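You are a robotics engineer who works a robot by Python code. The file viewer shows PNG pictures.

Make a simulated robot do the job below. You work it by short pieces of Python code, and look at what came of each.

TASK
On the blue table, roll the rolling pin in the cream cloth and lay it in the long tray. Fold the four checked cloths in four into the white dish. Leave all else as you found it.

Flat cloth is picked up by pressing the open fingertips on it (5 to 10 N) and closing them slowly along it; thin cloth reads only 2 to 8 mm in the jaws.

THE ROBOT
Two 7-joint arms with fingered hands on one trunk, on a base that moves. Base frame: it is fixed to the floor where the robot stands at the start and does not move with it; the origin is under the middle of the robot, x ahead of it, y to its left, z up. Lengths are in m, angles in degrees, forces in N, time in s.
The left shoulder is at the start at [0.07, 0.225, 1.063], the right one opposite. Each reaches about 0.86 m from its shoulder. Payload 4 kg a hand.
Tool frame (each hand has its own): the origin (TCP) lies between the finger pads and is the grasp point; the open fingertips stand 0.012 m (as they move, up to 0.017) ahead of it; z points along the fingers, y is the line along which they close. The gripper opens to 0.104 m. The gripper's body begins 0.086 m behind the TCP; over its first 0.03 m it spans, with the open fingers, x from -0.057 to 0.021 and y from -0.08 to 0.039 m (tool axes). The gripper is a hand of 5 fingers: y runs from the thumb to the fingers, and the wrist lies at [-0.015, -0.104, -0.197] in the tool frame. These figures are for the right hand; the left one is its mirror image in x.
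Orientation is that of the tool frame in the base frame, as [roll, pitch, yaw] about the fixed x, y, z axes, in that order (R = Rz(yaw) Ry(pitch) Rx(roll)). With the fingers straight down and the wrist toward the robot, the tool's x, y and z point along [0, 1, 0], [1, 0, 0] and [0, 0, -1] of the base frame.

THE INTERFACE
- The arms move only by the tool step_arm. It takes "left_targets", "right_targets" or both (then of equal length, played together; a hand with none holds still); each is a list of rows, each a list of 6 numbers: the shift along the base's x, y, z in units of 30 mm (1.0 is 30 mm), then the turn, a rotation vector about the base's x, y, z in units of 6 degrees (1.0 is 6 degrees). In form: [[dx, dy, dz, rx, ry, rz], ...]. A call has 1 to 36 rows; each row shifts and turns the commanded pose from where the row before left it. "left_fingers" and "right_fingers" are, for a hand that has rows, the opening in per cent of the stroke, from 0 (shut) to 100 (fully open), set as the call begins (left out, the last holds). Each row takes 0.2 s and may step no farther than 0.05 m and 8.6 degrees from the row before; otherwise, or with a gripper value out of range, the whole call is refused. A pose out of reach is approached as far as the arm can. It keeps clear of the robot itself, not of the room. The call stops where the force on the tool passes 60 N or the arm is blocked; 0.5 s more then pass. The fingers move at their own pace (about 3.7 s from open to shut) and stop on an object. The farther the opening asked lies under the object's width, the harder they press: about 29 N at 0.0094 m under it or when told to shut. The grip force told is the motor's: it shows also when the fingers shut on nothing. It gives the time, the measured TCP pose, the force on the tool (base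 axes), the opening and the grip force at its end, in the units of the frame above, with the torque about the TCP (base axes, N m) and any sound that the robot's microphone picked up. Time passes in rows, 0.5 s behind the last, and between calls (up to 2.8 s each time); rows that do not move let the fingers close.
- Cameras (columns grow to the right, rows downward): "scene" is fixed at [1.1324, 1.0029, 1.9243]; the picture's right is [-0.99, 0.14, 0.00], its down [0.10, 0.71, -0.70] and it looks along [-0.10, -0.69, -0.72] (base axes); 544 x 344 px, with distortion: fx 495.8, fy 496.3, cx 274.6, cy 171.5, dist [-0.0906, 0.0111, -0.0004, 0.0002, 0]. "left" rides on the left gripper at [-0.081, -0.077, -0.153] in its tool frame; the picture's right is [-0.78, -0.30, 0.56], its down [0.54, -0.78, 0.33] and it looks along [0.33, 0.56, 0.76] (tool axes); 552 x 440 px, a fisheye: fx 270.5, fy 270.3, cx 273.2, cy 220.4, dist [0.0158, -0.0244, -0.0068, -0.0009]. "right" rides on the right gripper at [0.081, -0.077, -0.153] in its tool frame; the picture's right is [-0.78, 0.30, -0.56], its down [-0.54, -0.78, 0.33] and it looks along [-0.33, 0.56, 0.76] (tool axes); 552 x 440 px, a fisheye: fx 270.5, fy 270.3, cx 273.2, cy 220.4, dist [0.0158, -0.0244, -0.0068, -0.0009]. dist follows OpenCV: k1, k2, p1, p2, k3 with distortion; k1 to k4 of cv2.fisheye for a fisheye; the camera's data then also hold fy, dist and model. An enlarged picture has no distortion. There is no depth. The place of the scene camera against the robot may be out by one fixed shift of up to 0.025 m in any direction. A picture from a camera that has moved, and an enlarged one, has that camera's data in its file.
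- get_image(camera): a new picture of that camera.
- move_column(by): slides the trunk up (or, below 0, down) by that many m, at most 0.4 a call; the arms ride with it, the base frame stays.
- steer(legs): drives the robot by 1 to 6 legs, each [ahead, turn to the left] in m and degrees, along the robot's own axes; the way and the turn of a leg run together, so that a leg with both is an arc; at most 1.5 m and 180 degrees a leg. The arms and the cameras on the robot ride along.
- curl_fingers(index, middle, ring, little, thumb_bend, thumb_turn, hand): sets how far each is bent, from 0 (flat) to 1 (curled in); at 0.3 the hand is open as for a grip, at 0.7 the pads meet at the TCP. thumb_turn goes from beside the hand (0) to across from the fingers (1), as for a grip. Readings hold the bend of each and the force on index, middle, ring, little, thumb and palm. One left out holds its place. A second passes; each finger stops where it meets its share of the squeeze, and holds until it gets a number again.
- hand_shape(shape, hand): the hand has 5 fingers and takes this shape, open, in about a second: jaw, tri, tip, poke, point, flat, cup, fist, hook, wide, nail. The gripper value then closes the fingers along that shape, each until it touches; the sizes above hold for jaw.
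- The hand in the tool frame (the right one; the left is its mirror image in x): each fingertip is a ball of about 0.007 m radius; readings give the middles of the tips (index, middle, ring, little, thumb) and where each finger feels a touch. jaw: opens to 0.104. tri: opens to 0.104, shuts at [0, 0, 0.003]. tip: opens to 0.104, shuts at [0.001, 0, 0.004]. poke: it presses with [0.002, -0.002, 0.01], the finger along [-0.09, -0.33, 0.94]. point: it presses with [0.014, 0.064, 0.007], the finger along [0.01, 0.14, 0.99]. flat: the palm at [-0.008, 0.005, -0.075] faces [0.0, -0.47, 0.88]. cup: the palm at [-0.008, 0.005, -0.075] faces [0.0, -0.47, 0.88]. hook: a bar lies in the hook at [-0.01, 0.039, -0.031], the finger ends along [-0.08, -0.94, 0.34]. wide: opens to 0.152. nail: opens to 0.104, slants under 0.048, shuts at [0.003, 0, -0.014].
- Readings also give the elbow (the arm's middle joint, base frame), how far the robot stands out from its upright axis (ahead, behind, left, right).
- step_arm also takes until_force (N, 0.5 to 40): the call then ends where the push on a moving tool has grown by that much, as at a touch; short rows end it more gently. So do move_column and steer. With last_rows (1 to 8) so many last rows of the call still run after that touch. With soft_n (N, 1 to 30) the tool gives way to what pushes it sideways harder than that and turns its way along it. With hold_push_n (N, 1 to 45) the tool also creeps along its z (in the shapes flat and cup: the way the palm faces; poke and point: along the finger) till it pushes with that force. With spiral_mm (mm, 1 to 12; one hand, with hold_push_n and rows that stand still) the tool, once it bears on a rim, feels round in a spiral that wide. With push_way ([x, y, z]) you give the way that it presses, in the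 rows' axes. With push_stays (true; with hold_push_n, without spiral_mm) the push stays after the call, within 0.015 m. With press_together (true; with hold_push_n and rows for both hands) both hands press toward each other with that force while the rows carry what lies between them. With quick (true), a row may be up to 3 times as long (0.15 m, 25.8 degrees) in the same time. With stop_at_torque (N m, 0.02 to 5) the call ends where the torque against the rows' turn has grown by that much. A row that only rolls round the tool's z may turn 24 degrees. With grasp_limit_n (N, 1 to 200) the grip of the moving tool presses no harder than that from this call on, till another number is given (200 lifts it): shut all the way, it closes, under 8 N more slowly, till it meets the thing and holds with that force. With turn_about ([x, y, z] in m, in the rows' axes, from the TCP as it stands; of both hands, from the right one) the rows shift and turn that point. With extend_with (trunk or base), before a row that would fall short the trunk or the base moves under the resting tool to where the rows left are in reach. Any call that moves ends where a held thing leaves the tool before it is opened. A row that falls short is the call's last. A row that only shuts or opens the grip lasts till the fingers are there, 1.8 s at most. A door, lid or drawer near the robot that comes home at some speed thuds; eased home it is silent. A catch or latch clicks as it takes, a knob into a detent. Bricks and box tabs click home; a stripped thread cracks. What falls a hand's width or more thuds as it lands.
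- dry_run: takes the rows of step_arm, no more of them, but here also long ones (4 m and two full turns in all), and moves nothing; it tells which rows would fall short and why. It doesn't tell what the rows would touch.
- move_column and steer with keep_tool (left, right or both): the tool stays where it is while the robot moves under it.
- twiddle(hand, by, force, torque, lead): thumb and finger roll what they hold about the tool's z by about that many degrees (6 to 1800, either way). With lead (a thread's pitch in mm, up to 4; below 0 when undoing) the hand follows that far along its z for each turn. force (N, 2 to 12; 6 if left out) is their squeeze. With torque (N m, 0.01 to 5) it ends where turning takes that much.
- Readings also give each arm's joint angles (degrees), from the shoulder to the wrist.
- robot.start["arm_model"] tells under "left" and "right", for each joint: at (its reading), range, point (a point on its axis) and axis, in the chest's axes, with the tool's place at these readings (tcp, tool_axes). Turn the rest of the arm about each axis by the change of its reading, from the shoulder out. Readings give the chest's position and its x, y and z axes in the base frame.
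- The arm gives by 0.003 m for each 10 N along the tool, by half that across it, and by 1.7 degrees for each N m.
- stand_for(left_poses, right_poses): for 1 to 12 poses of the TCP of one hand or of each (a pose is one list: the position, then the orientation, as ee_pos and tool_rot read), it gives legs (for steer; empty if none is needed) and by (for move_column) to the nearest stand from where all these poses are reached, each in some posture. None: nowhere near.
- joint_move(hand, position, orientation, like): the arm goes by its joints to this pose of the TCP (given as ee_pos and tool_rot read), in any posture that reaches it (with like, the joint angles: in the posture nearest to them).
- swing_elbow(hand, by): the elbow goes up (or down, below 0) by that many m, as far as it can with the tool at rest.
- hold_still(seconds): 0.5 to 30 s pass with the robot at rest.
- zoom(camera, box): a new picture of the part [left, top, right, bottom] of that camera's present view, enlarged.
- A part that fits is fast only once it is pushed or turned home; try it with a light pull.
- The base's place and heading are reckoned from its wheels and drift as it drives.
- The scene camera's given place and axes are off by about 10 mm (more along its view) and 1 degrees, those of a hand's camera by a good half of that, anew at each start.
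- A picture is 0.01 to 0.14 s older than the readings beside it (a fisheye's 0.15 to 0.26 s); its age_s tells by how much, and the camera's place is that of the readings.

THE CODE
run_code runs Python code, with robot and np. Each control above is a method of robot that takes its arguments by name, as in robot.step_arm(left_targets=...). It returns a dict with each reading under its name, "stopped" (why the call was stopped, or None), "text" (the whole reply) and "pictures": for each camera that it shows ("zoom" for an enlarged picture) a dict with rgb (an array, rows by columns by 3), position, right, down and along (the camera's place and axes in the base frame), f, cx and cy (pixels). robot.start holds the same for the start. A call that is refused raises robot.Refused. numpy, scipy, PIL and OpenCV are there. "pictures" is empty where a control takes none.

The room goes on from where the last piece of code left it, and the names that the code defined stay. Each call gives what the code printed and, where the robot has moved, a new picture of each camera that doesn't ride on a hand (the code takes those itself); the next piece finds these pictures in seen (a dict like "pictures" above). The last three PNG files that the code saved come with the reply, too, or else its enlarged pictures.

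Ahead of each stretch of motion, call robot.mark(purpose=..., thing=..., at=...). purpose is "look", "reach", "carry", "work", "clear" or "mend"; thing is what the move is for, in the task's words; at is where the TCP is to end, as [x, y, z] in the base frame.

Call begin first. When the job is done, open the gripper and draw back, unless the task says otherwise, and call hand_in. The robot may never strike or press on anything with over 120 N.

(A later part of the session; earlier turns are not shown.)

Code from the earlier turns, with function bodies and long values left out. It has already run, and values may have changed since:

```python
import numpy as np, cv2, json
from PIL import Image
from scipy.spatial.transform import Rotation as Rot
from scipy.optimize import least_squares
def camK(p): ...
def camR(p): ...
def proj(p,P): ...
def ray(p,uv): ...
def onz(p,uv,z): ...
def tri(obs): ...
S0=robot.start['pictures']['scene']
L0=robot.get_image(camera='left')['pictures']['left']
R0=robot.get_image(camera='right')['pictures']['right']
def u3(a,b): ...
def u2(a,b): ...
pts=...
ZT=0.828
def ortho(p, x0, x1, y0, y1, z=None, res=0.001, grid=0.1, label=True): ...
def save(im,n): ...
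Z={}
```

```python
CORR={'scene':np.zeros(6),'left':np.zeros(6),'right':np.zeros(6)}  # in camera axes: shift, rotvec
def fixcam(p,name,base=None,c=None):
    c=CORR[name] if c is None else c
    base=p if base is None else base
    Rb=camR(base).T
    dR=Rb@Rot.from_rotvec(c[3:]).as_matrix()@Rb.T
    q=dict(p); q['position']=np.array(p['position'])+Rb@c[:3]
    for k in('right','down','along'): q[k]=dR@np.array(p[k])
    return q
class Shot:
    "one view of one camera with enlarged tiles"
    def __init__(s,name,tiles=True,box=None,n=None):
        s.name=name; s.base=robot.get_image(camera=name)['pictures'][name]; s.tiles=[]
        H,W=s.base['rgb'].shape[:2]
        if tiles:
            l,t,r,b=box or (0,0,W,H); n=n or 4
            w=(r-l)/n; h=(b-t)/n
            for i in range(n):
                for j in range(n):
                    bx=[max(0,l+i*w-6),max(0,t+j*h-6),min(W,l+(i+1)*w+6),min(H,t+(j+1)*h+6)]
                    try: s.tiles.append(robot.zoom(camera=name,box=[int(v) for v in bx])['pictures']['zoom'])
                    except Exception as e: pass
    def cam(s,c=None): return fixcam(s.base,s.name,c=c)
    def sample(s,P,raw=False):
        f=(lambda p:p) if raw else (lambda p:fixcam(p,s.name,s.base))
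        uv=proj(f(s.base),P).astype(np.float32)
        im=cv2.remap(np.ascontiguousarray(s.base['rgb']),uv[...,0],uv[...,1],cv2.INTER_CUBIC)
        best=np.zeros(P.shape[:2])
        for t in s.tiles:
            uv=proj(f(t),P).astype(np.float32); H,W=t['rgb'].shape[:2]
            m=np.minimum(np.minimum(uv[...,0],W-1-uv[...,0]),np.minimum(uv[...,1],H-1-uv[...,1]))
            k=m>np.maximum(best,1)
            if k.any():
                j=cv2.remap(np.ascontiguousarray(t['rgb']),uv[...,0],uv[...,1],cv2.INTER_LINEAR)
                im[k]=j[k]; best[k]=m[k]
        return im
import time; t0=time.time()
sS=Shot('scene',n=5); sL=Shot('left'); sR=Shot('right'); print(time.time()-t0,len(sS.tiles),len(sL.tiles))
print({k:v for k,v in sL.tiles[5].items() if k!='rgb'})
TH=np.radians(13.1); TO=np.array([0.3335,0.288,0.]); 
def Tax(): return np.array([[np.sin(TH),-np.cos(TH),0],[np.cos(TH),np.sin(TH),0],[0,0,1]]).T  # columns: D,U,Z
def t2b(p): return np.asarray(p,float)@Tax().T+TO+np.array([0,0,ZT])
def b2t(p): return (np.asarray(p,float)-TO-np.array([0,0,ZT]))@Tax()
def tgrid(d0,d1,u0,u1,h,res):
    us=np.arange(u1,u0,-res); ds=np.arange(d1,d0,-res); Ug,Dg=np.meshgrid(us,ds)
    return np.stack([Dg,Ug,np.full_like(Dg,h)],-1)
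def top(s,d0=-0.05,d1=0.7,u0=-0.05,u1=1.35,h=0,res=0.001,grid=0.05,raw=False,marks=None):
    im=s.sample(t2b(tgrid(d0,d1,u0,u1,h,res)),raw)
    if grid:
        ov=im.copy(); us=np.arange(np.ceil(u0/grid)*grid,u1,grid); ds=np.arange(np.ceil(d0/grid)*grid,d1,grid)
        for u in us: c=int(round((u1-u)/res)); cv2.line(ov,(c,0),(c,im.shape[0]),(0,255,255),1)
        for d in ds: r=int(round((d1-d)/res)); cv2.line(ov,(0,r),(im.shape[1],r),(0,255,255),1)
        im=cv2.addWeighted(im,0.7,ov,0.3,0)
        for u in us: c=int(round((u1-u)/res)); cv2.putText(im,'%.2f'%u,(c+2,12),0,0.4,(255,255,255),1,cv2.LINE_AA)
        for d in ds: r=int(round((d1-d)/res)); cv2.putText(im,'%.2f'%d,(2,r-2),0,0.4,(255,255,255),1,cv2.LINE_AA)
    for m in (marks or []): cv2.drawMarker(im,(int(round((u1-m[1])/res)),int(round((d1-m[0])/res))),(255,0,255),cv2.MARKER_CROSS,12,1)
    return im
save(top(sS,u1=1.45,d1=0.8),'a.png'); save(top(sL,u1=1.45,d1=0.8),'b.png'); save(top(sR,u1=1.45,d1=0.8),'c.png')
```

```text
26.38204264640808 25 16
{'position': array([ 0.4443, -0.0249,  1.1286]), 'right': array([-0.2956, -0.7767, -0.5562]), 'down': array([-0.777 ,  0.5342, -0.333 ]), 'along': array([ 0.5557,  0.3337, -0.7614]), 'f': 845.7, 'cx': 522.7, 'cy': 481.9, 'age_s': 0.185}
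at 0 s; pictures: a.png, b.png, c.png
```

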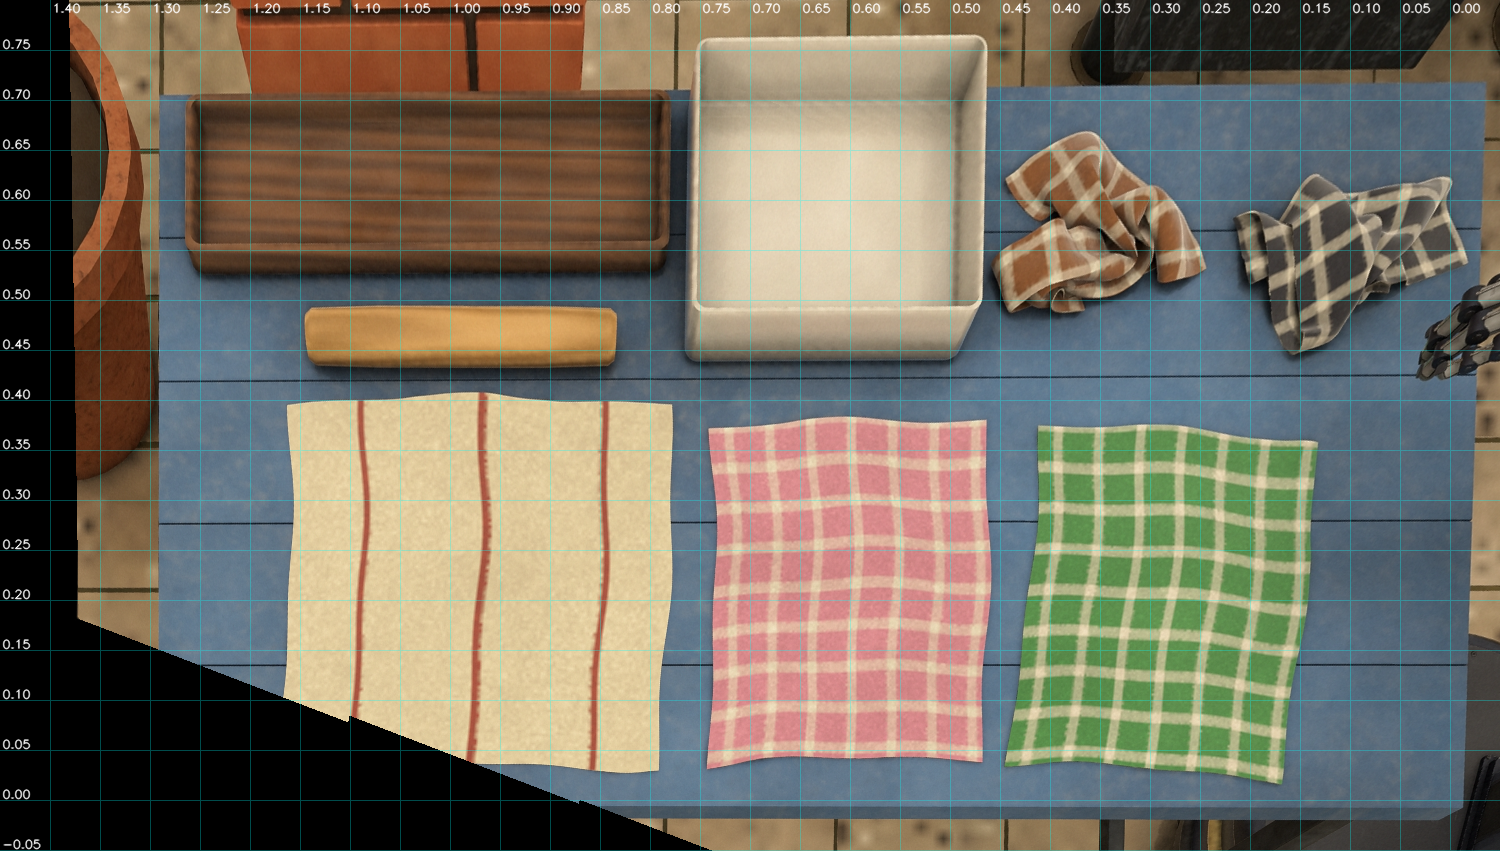

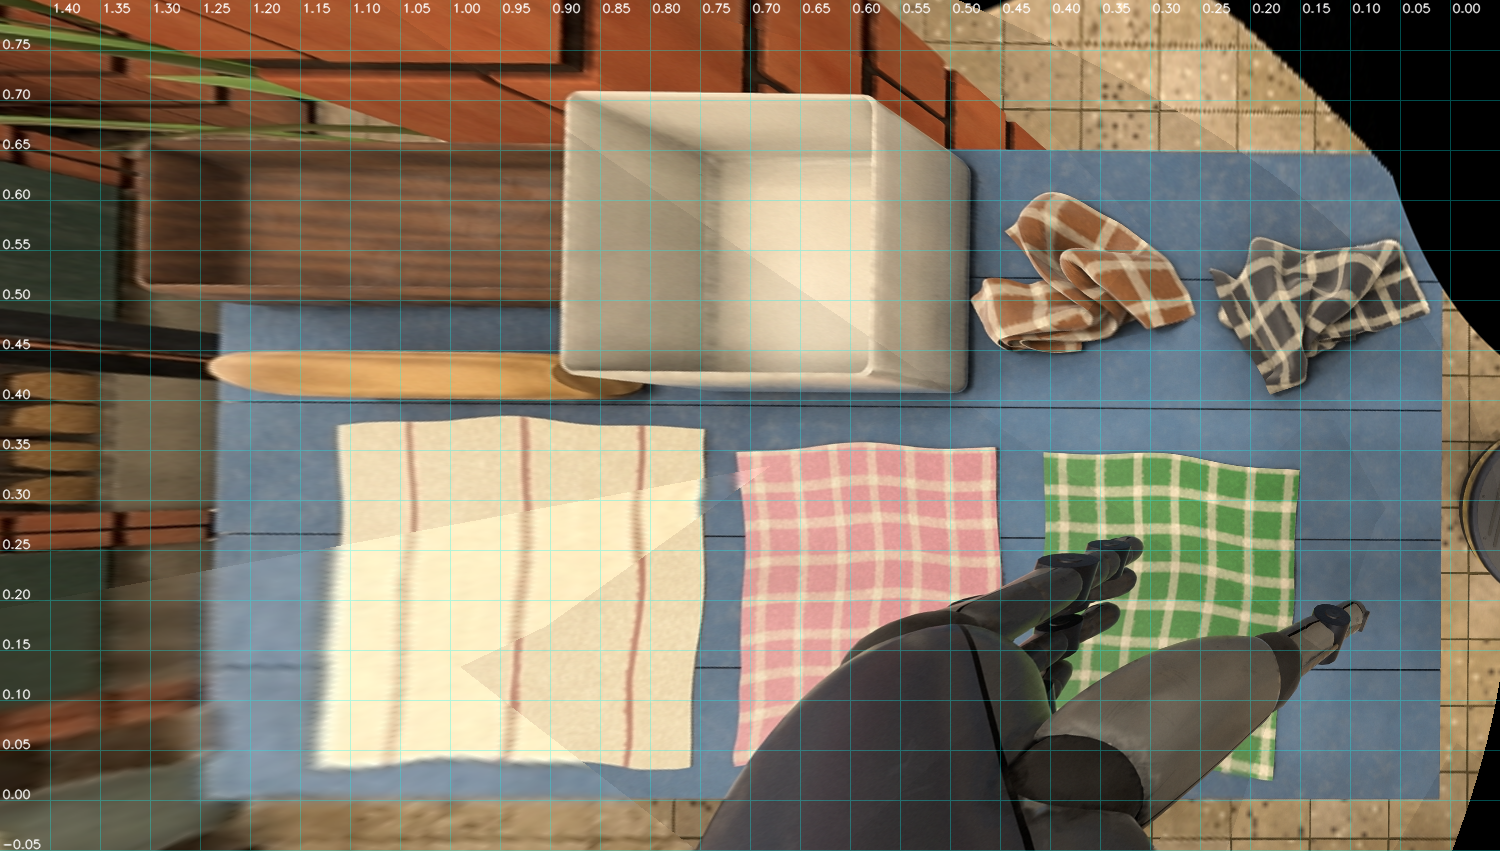

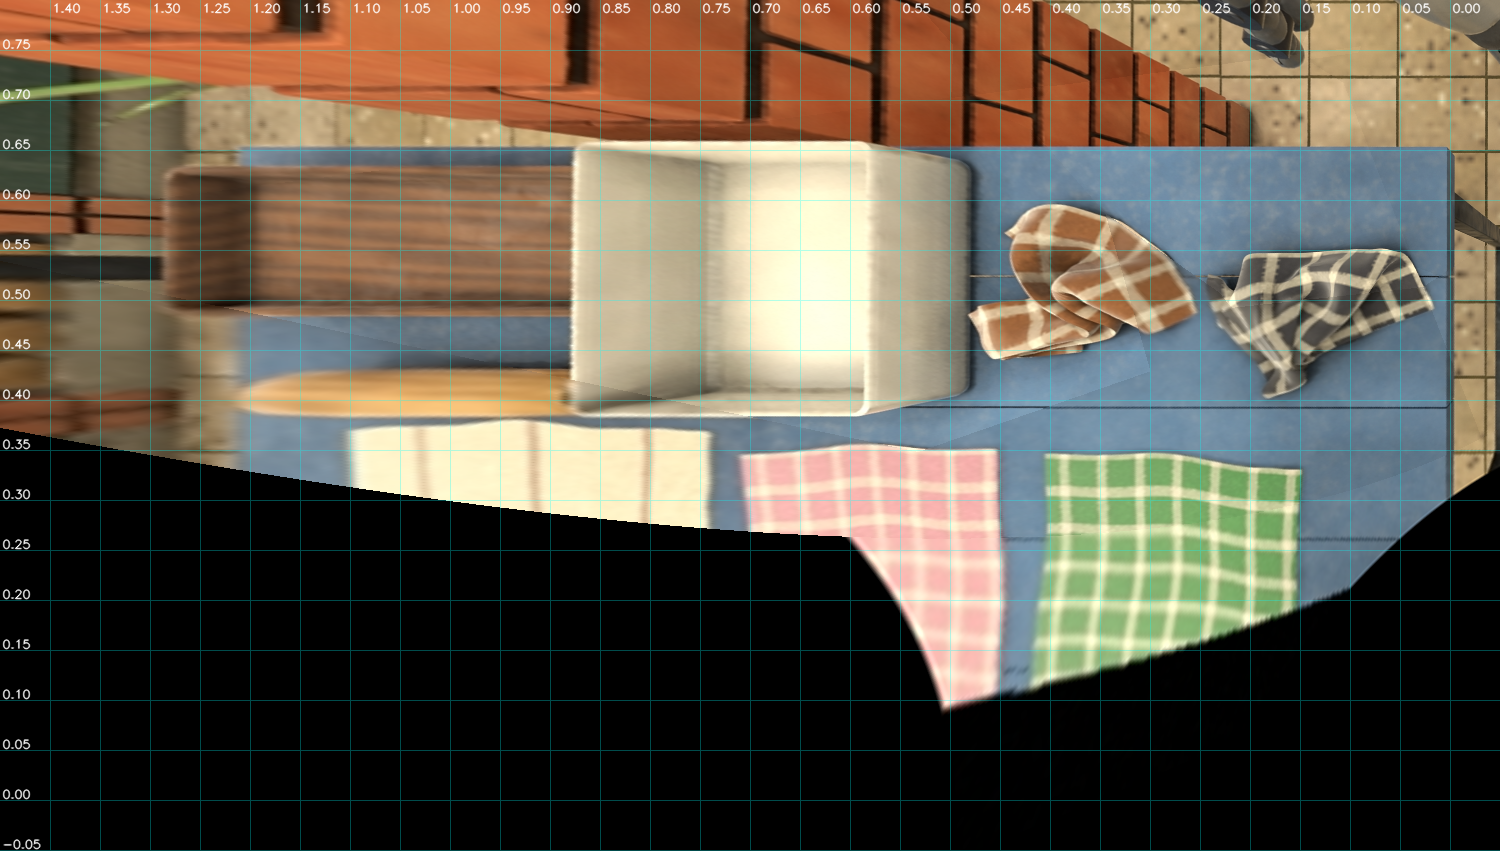

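```python
M=[((1318,442),(1299,470),(1301,470)),((1038,426),(1043,452),(1045,454)),((1281,784),(1273,780),None),((986,420),(996,447),(997,449)),((708,429),(736,452),(740,455)),((707,769),(733,766),None),((672,405),(705,429),(711,432)),((287,405),(337,425),(347,431)),((659,770),(691,768),None),((1486,82),None,(1447,147)),((1463,807),(1439,799),None),((159,95),None,(238,147)),((1471,520),(1440,541),None),(None,(1441,411),(1447,407))]
hs=[0.002]*9+[0]*5
OBS0=[] # (point index, cam name, raw cam, unit ray in cam axes)
for i,m in enumerate(M):
    for s,px in zip((sS,sL,sR),m):
        if px is None: continue
        P=t2b([0.8-px[1]/1000,1.45-px[0]/1000,0]); v=camR(s.base)@(P-s.base['position']); OBS0.append((i,s.name,s.base,v/np.linalg.norm(v),P))
def ba(zfix=None):
    X0=np.array([[o[4] for o in OBS0 if o[0]==i][-1][:2] for i in range(len(M))])
    def f(x):
        C={'scene':x[0:6],'left':x[6:12],'right':x[12:18]}; z=x[18]; X=x[19:].reshape(-1,2); r=[]
        for i,n,b,v,_ in OBS0:
            q=fixcam(b,n,c=C[n]); w=camR(q)@(np.r_[X[i],z+hs[i]]-q['position']); w/=np.linalg.norm(w)
            r+=list((w-v)/(0.0006 if n=='scene' else 0.0015))
        r+=list(x[0:3]/0.017)+list(x[3:6]/np.radians(0.7))
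        for k in(6,12): r+=list(x[k:k+3]/0.0035)+list(x[k+3:k+6]/np.radians(0.4))
        if zfix: r.append((z-zfix)/0.0005)
        return np.array(r)
    s=least_squares(f,np.r_[np.zeros(18),ZT,X0.ravel()]); return s
s=ba(); x=s.x; print(s.cost,x[:6],x[6:12],x[12:18],x[18]); print(np.sqrt(np.diag(np.linalg.inv(s.jac.T@s.jac)))[:19])
print(b2t(np.c_[x[19:].reshape(-1,2),np.full(len(M),x[18])]))
```

```text
12.0951216956836 [ 0.0089 -0.0056  0.0143 -0.0313 -0.01    0.0018] [-0.0045  0.0003  0.0023 -0.0039  0.0038 -0.0029] [ 0.0023  0.0037  0.0005 -0.002   0.008   0.0017] 0.8048774274751544
[0.0084 0.0059 0.0139 0.0027 0.0039 0.0033 0.0027 0.0026 0.0027 0.0028 0.0027 0.0036 0.0028 0.0028 0.0027 0.0029 0.0043 0.0041 0.0045]
[[ 0.3265  0.161  -0.0231]
 [ 0.3445  0.4329 -0.0231]
 [-0.0046  0.1877 -0.0231]
 [ 0.35    0.4835 -0.0231]
 [ 0.344   0.7565 -0.0231]
 [ 0.012   0.7544 -0.0231]
 [ 0.3679  0.7918 -0.0231]
 [ 0.3712  1.1748 -0.0231]
 [ 0.0105  0.8018 -0.0231]
 [ 0.6677  0.0073 -0.0231]
 [-0.0271  0.0096 -0.0231]
 [ 0.6752  1.3029 -0.0231]
 [ 0.2506  0.0094 -0.0231]
 [ 0.3909  0.0086 -0.0231]]
at 0 s; pictures: none, as the robot has not moved
```

```python
CORR={'scene':x[0:6].copy(),'left':x[6:12].copy(),'right':x[12:18].copy()}
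Xw=x[19:].reshape(-1,2); ZT=float(x[18]); TO=np.r_[Xw[10],0]; dv=Xw[11]-Xw[9]; TH=float(np.arctan2(dv[1],dv[0])); print(TO,np.degrees(TH))
save(top(sS,u1=1.45,d1=0.8),'a.png'); save(top(sL,u1=1.45,d1=0.8),'b.png')
def Rtool(st,h): return Rot.from_euler('xyz',st[h+'_tool_rot'],degrees=True).as_matrix()
z=robot.zoom(camera='scene',box=[405,0,500,150])['pictures']['zoom']; zc=fixcam(z,'scene',sS.base)
im=cv2.resize(z['rgb'],None,fx=3,fy=3,interpolation=cv2.INTER_CUBIC)
for h in('left','right'):
    P=np.array(robot.start[h+'_fingertips'])@Rtool(robot.start,h).T+robot.start[h+'_ee_pos']
    for u,v in proj(zc,P): cv2.circle(im,(int(u*3+1),int(v*3+1)),4,(255,0,0),-1)
save(im,'c.png')
```

```text
[0.3367 0.3165 0.    ] 12.768152574793708
at 0 s; pictures: a.png, b.png, c.png
```

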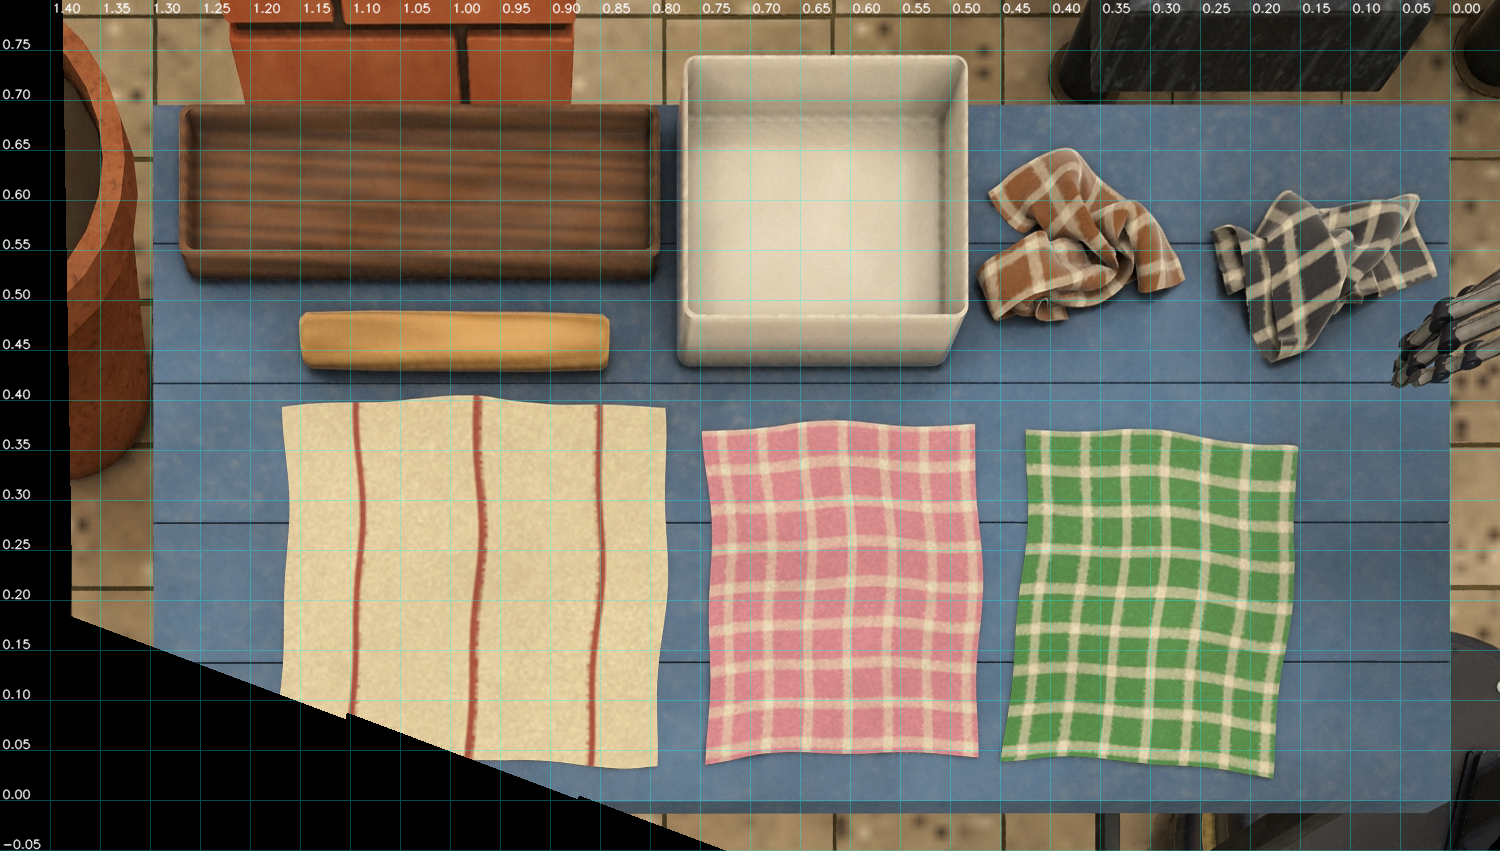

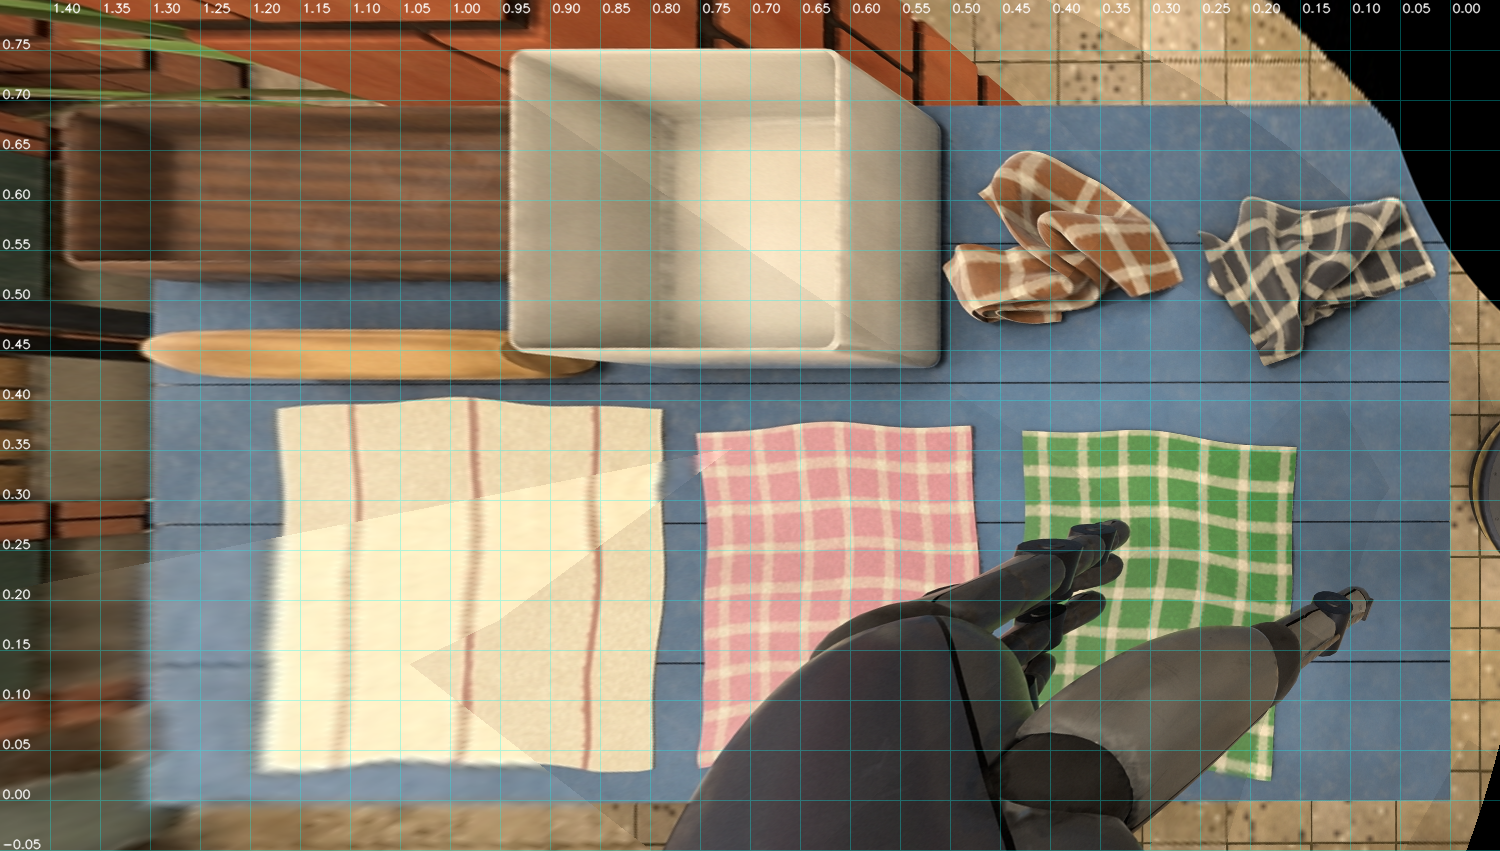

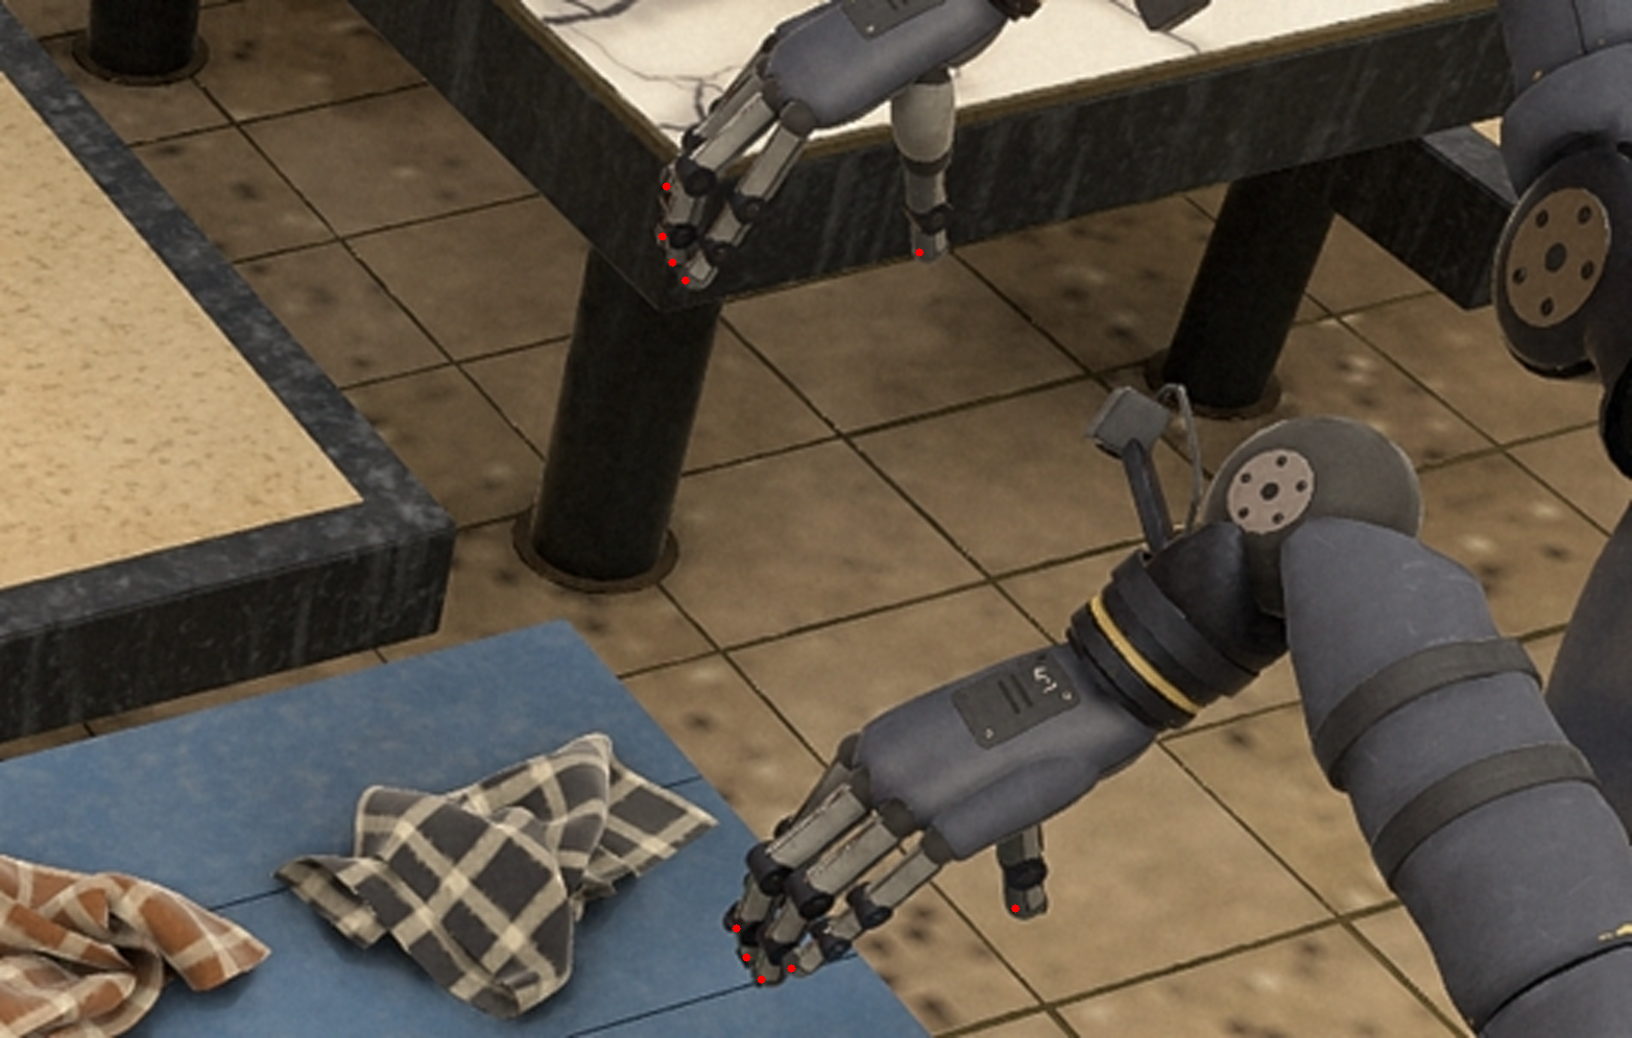

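```python
save(ortho(sL.cam(),-0.8,3.2,-1.0,2.6,z=0.0,res=0.003,grid=0.5),'a.png')
save(ortho(sS.cam(),-1.2,2.8,-2.0,1.2,z=0.0,res=0.003,grid=0.5),'b.png')
z=robot.zoom(camera='left',box=[0,40,200,300])['pictures']['zoom']; save(cv2.resize(z['rgb'],None,fx=2,fy=2,interpolation=cv2.INTER_CUBIC),'c.png')
```

```text
at 0 s; pictures: a.png, b.png, c.png
```

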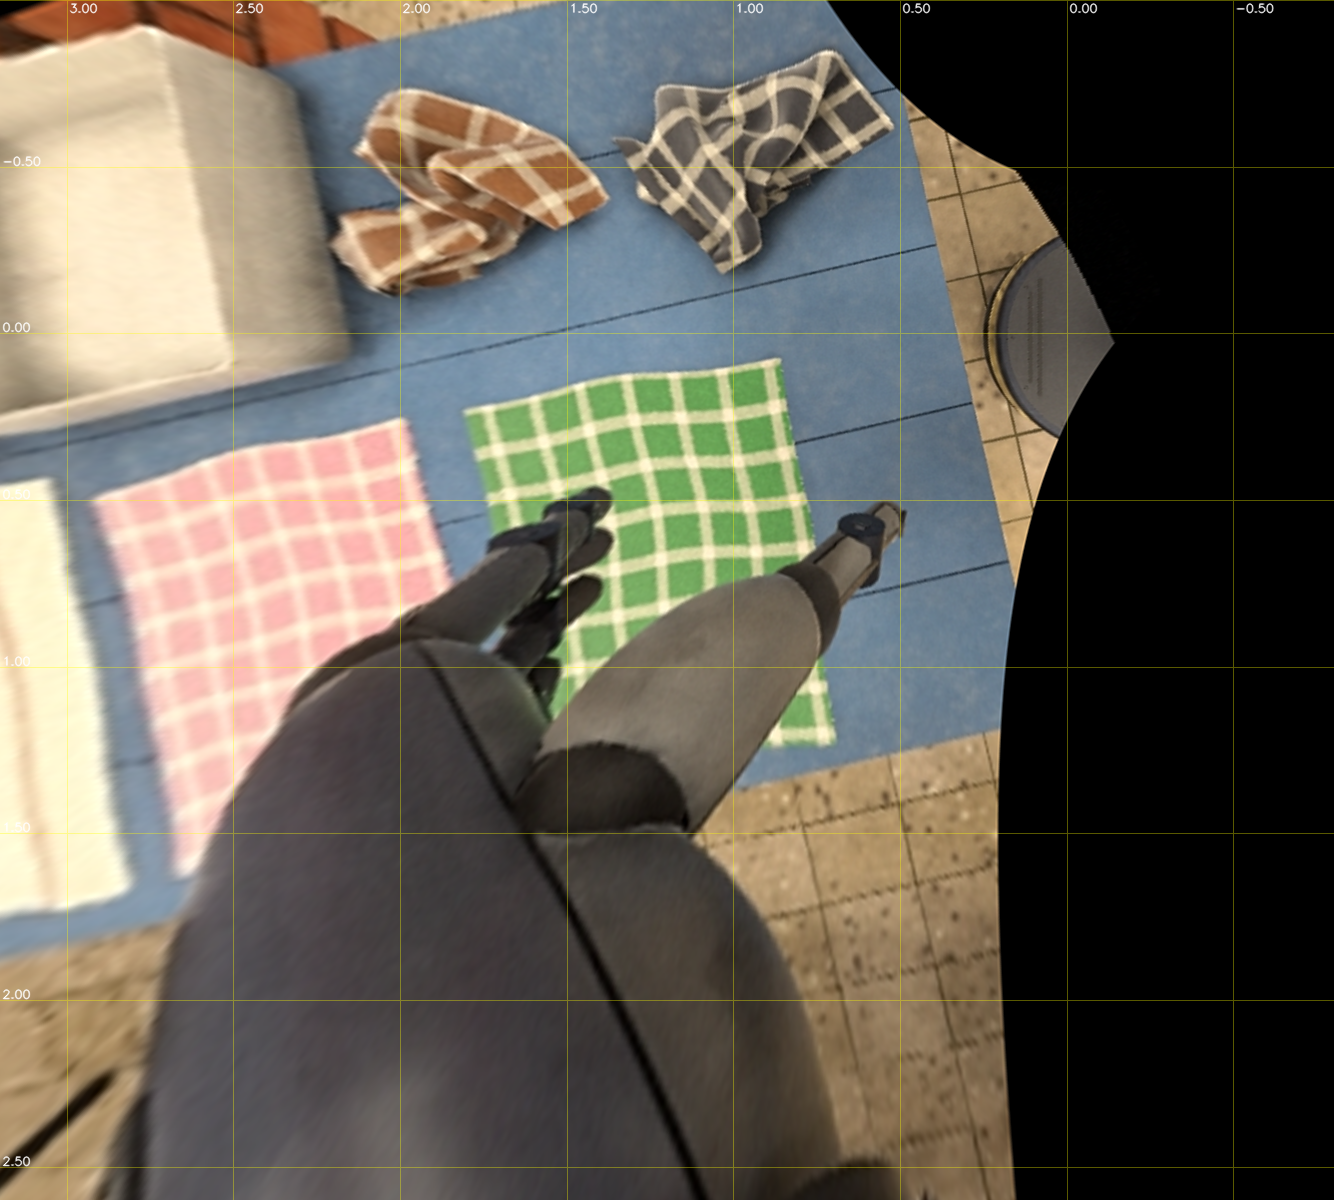

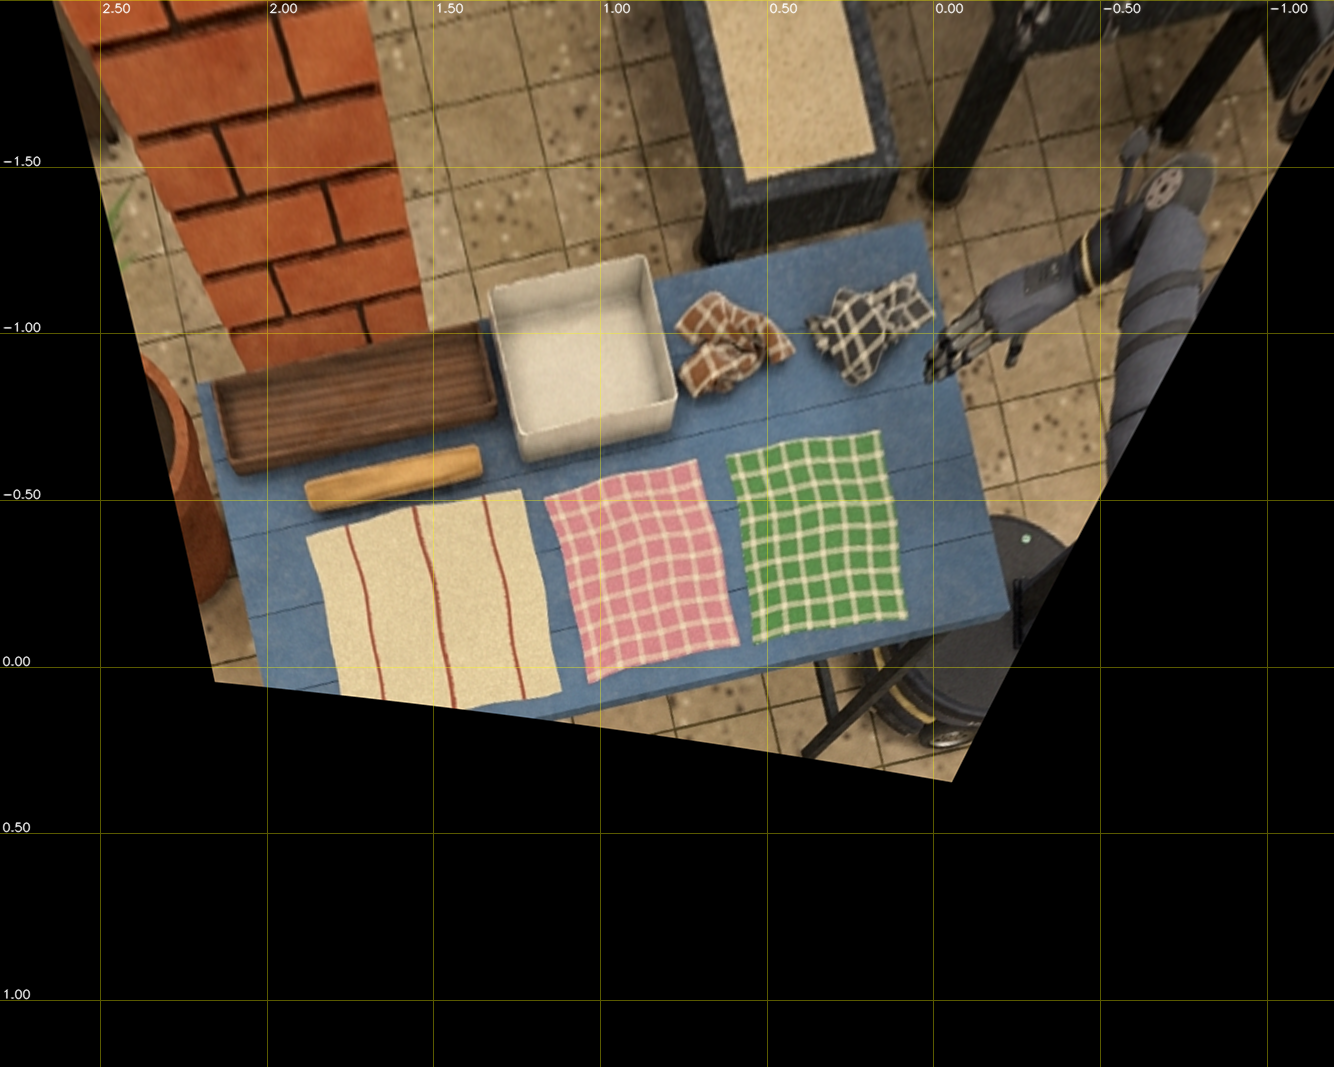

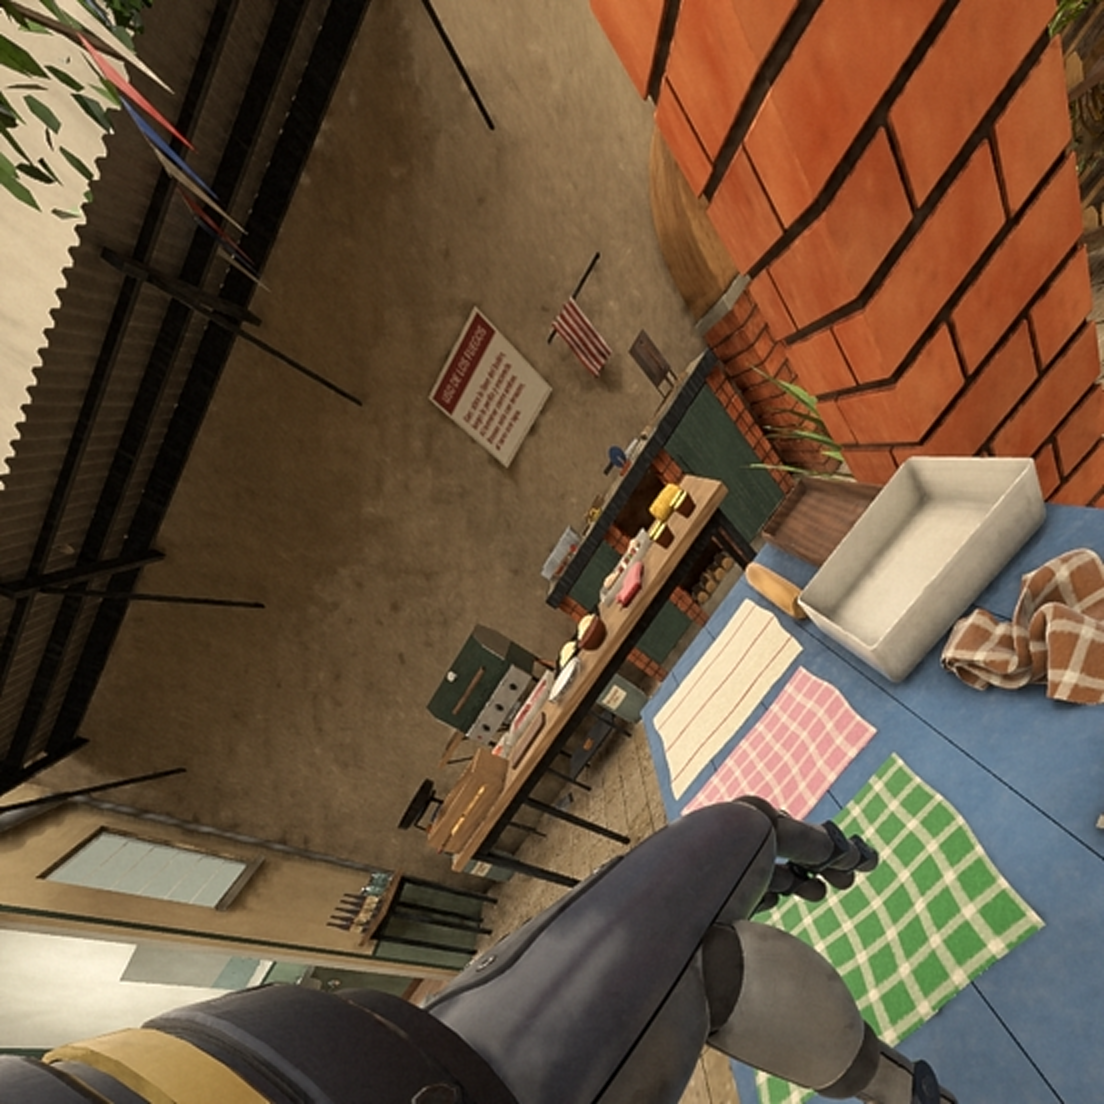

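```python
AM=robot.start['arm_model']
def fk(h,q):
    m=AM[h]; R=np.eye(3); t=np.zeros(3); pts=[]
    for i in range(7):
        a=np.array(m['axis'][i]); a=a/np.linalg.norm(a); p=np.array(m['point'][i]); pts.append(R@p+t)
        Ri=Rot.from_rotvec(a*np.radians(q[i]-m['at'][i])).as_matrix()
        t=R@(p-Ri@p)+t; R=R@Ri
    return R@np.array(m['tcp'])+t, R@np.array(m['tool_axes']).T, np.array(pts)
def ik(h,p,R,q0,w=0.002):
    rg=np.array(AM[h]['range']); mid=rg.mean(1); hw=(rg[:,1]-rg[:,0])/2
    def f(q):
        a,b,_=fk(h,q); return np.r_[(a-p)*10,Rot.from_matrix(b@R.T).as_rotvec()*2,w*5*((q-mid)/hw)**3]
    s=least_squares(f,np.clip(q0,rg[:,0]+1,rg[:,1]-1),bounds=(rg[:,0],rg[:,1]),x_scale=30)
    a,b,pts=fk(h,s.x); return s.x,np.linalg.norm(a-p),np.degrees(Rot.from_matrix(b@R.T).magnitude()),pts
RD=np.array([[0,1,0],[1,0,0],[0,0,-1.]])  # fingers down, wrist to the robot (robot/table axes)
def ori(yaw=0,tilt=0,lean=0):
    "yaw about up; tilt>0: fingers point along the hand's own ahead; lean about the hand's own ahead"
    return (Rot.from_euler('z',yaw,degrees=True)*Rot.from_euler('y',-tilt,degrees=True)*Rot.from_euler('x',lean,degrees=True)).as_matrix()@RD
print(ori(0,20)[:,2], ori(0,-28)@np.array([0,-0.47,0.88]), ori(0,28)@np.array([0,-0.47,0.88]))
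q0=[30,40,-20,90,40,-40,20]
def test(dS,uS,zs,items):
    for n,h,d,u,hh,R in items:
        q,e,er,pts=ik(h,np.array([d+dS,u-uS,ZT+hh-zs]),R,q0)
        print('%-10s %-5s'%(n,h),np.round(q).astype(int),'err %.3f %.0f'%(e,er),'elbow',np.round(pts[3]+[-dS,uS,zs-ZT],2))
items=[('pin','left',.443,.995,.022,ori(0,10)),('pinput','left',.16,.98,.024,ori(0,10)),('edge','left',.05,1.09,.01,ori(-20,0)),('edge','right',.05,.87,.01,ori(30,0)),('tray','left',.595,1.03,.03,ori(0,20)),('flat0','left',.08,1.08,.0,ori(0,28)),('flat0','right',.08,.88,.0,ori(10,28)),('flat1','right',.45,.88,.0,ori(10,28)),('dish','right',.56,.64,.02,ori(0,10)),('pinkN','right',.05,.48,.02,ori(0,45)),('pinkN','left',.05,.74,.02,ori(0,45))]
for dS,zs in((.25,1.063),(.25,1.2)):
    print(dS,zs); test(dS,.8,zs,items)
```

```text
[ 0.342   0.     -0.9397] [-0.8281  0.     -0.5563] [-0.0019  0.     -0.9976]
0.25 1.063
pin        left  [ 69  38 -70  88  38 -64  52] err 0.000 0 elbow [0.07 1.22 0.17]
pinput     left  [ 62  58 -74 144  31 -91  80] err 0.015 3 elbow [-0.01  1.29  0.17]
edge       left  [ -6 131 -36 144 -10  -7 117] err 0.024 7 elbow [-0.14  1.28  0.46]
edge       right [  95    5 -105  136   47  -86  107] err 0.000 0 elbow [0.15 0.56 0.28]
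tray       left  [ 73  19 -59  40  39 -39  26] err 0.000 0 elbow [0.13 1.11 0.17]
flat0      left  [  1  98 -70 144 -64 -60 132] err 0.038 10 elbow [-0.17  1.35  0.29]
flat0      right [ -7  -4 -69 131 -56 -82  36] err 0.000 0 elbow [-0.21  0.62 -0.07]
flat1      right [ 64   5 -75  74   3 -59  69] err 0.000 0 elbow [0.12 0.56 0.12]
dish       right [ 76  15 -66  44  42 -52  33] err 0.000 0 elbow [0.14 0.51 0.19]
pinkN      right [-52  -9  41 144 -81  35 109] err 0.014 4 elbow [-0.43  0.61  0.04]
pinkN      left  [-16   1 -77 127 -89 -74  54] err 0.000 0 elbow [-0.27  1.01 -0.06]
0.25 1.2
pin        left  [ 49  31 -57  77  22 -54  47] err 0.000 0 elbow [0.05 1.18 0.21]
pinput     left  [  1  42 -38 135  -4 -76  55] err 0.000 0 elbow [-0.16  1.24  0.14]
edge       left  [  6  92 -61 140   0 -36  75] err 0.000 0 elbow [-0.17  1.36  0.39]
edge       right [  6   8 -63 125 -12 -90  32] err 0.000 0 elbow [-0.14  0.55  0.07]
tray       left  [ 68   4 -46   7  42 -15   4] err 0.005 1 elbow [0.13 1.04 0.28]
flat0      left  [-10  76 -62 134 -55 -64 113] err 0.000 0 elbow [-0.19  1.34  0.3 ]
flat0      right [ -7   7 -68 114 -59 -69  61] err 0.000 0 elbow [-0.21  0.55  0.07]
flat1      right [ 52   0 -75  55 -15 -44  79] err 0.000 0 elbow [0.08 0.6  0.19]
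dish       right [ 68   4 -65  20  41 -32  27] err 0.000 0 elbow [0.13 0.57 0.28]
pinkN      right [-15  79 -70 126 -84 -79 133] err 0.000 0 elbow [-0.2   0.26  0.31]
pinkN      left  [-15   8 -73 107 -92 -72  82] err 0.000 0 elbow [-0.26  1.05  0.08]
at 0 s; pictures: none, as the robot has not moved
```

```python
ST=dict(robot.start)
def upd(r):
    global ST
    ST.update({k:v for k,v in r.items() if k!='pictures'})
    if r.get('stopped'): print('STOPPED:',r['stopped'])
    return r
robot.mark(purpose='reach',thing='rolling pin',at=[float(v) for v in t2b([0.3,0.99,0.25])])
r=upd(robot.move_column(by=0.16))
r=upd(robot.steer(legs=[[0,102.8]]))
print(r['text'])
for c in ['left','right']:
    q=robot.get_image(camera=c)['pictures'][c]; save(cv2.resize(q['rgb'],None,fx=1.6,fy=1.6,interpolation=cv2.INTER_CUBIC),c+'.png')
```

```text
time: 7.2
left_ee_pos: [-0.1843, 0.4906, 1.1367]
left_tool_rot: [180.0, 0.0, -165.5]
left_contact_force: [-1.2, -0.5, 0.1]
left_moment: [0.15, -0.07, -0.23]
left_gripper_width: 0.1037
left_grip_force: 0.0
left_shape: jaw
left_bend: [0.3, 0.3, 0.3, 0.3, 0.3, 0.97]
left_finger forces: [0.0, 0.1, 0.0, 0.0, 0.0, 0.1]
left_fingertips: [[-0.0056, 0.0584, 0.0032], [0.0102, 0.0592, 0.0047], [0.0277, 0.06, 0.0003], [0.0428, 0.0577, -0.0197], [0.0006, -0.059, 0.002]]
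left_joint angles: [94.7, 28.9, -74.9, 111.2, 63.2, -98.2, 76.6]
left_elbow: [-0.447, 0.264, 1.252]
right_ee_pos: [0.2156, 0.4963, 1.1961]
right_tool_rot: [-179.9, -0.1, -165.7]
right_contact_force: [0.7, 1.9, -1.1]
right_moment: [-0.17, 0.22, 0.05]
right_gripper_width: 0.1037
right_grip_force: 0.0
right_shape: jaw
right_bend: [0.3, 0.3, 0.3, 0.3, 0.3, 0.97]
right_finger forces: [0.1, 0.0, 0.0, 0.1, 0.1, 0.0]
right_fingertips: [[0.0056, 0.0585, 0.0031], [-0.0118, 0.059, 0.0041], [-0.0284, 0.0594, 0.0002], [-0.0426, 0.0564, -0.0184], [0.0005, -0.0592, 0.0019]]
right_joint angles: [11.1, 121.1, 7.9, 125.6, 102.9, -57.7, 41.3]
right_elbow: [0.476, 0.18, 1.396]
trunk travel left (down, up): [-0.718, 0.222]
robot x, y, heading: [-0.005, 0.0001, 104.3]
stands out: [0.6, 0.27, 0.44, 0.59]
chest position: [0.0005, 0.0002, 1.2227]
chest axes: [[-0.249, 0.9685, 0.0], [-0.9685, -0.249, 0.0004], [0.0004, 0.0001, 1.0]]
at 7 s; pictures: scene, left.png, right.png
```

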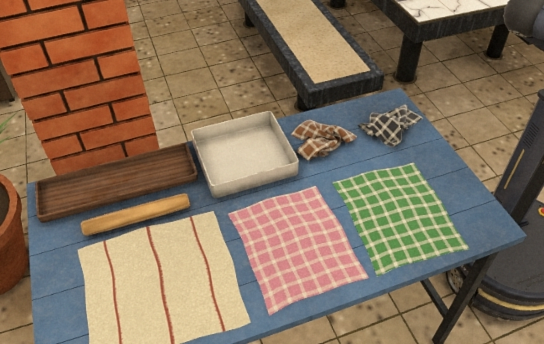

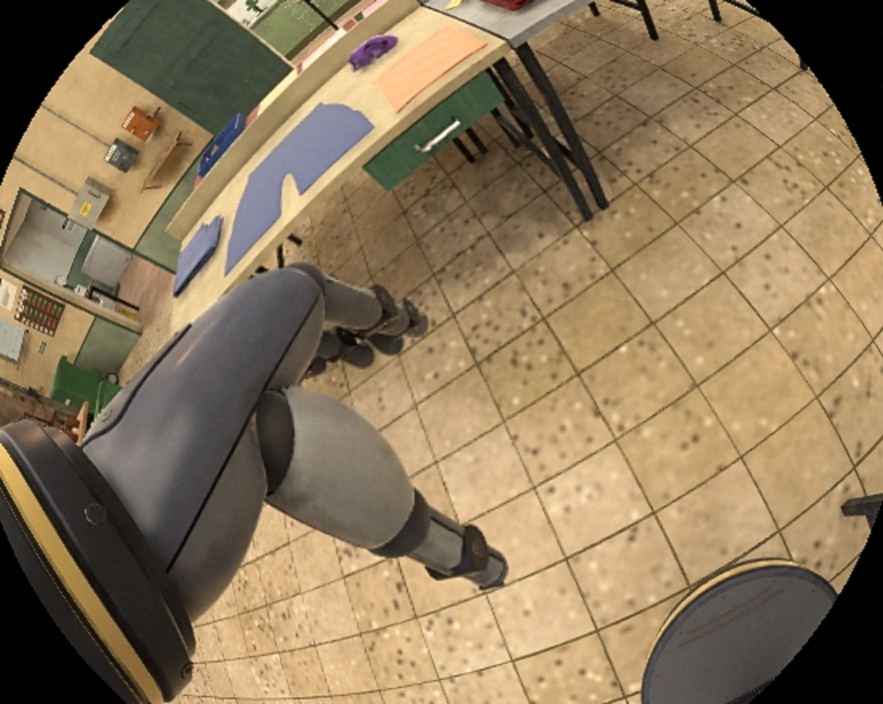

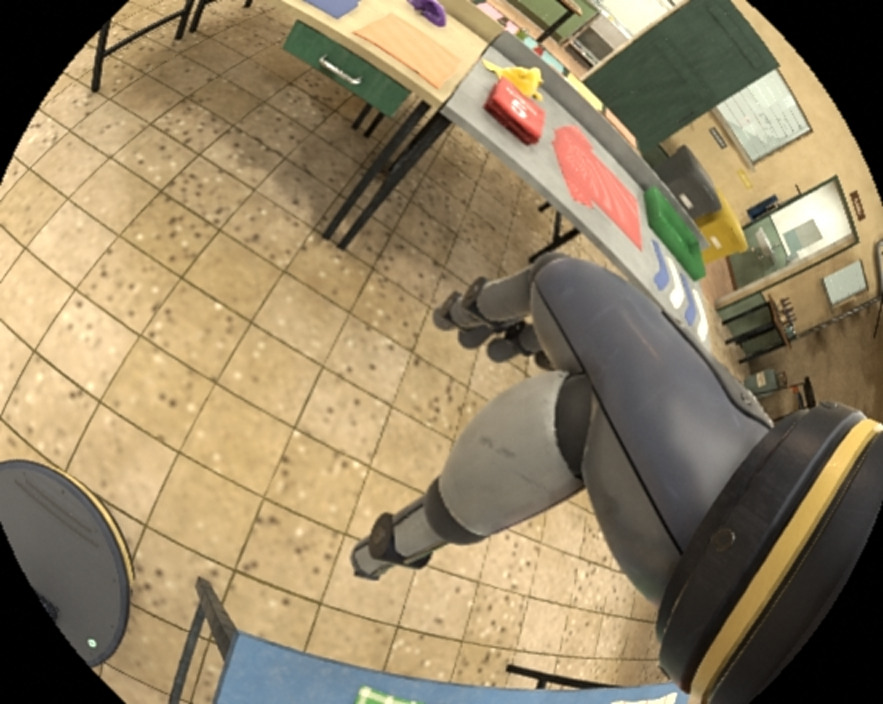

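```python
a=Shot('left',False); b=Shot('right',False)
A,B=a.cam(),b.cam()
k=1/1.6
print(b2t(onz(A,(588*k,218*k),0)),b2t(onz(B,(326*k,237*k),0)),b2t(onz(B,(200*k,580*k),0)),b2t(onz(B,(508*k,668*k),0)))
X,e=tri([(A,(512*k,46*k)),(B,(441*k,110*k))]); print(X,b2t(X),e)
zt=X[2]
for uv in [(441,110),(545,200),(620,262),(700,345)]: print(b2t(onz(B,(uv[0]*k,uv[1]*k),zt)))
for uv in [(363,160),(250,258)]: print(b2t(onz(A,(uv[0]*k,uv[1]*k),zt)))
print(b2t([-0.005,0,0]))
```

```text
[-1.2668 -0.2166 -0.8049] [-1.2663 -0.2106 -0.8049] [ 0.0313  0.0093 -0.8049] [-0.0279  1.2497 -0.8049]
[-0.0971  1.4792  0.7717] [-1.2298 -0.1662 -0.0332] [0.0013, 0.0013]
[-1.2269 -0.1661 -0.0332]
[-1.2306  0.2297 -0.0332]
[-1.3041  0.5887 -0.0332]
[-1.3827  1.1906 -0.0332]
[-1.214  -0.648  -0.0332]
[-1.2511 -1.1139 -0.0332]
[ 0.2332 -0.4032 -0.8049]
at 7 s; pictures: none, as the robot has not moved
```

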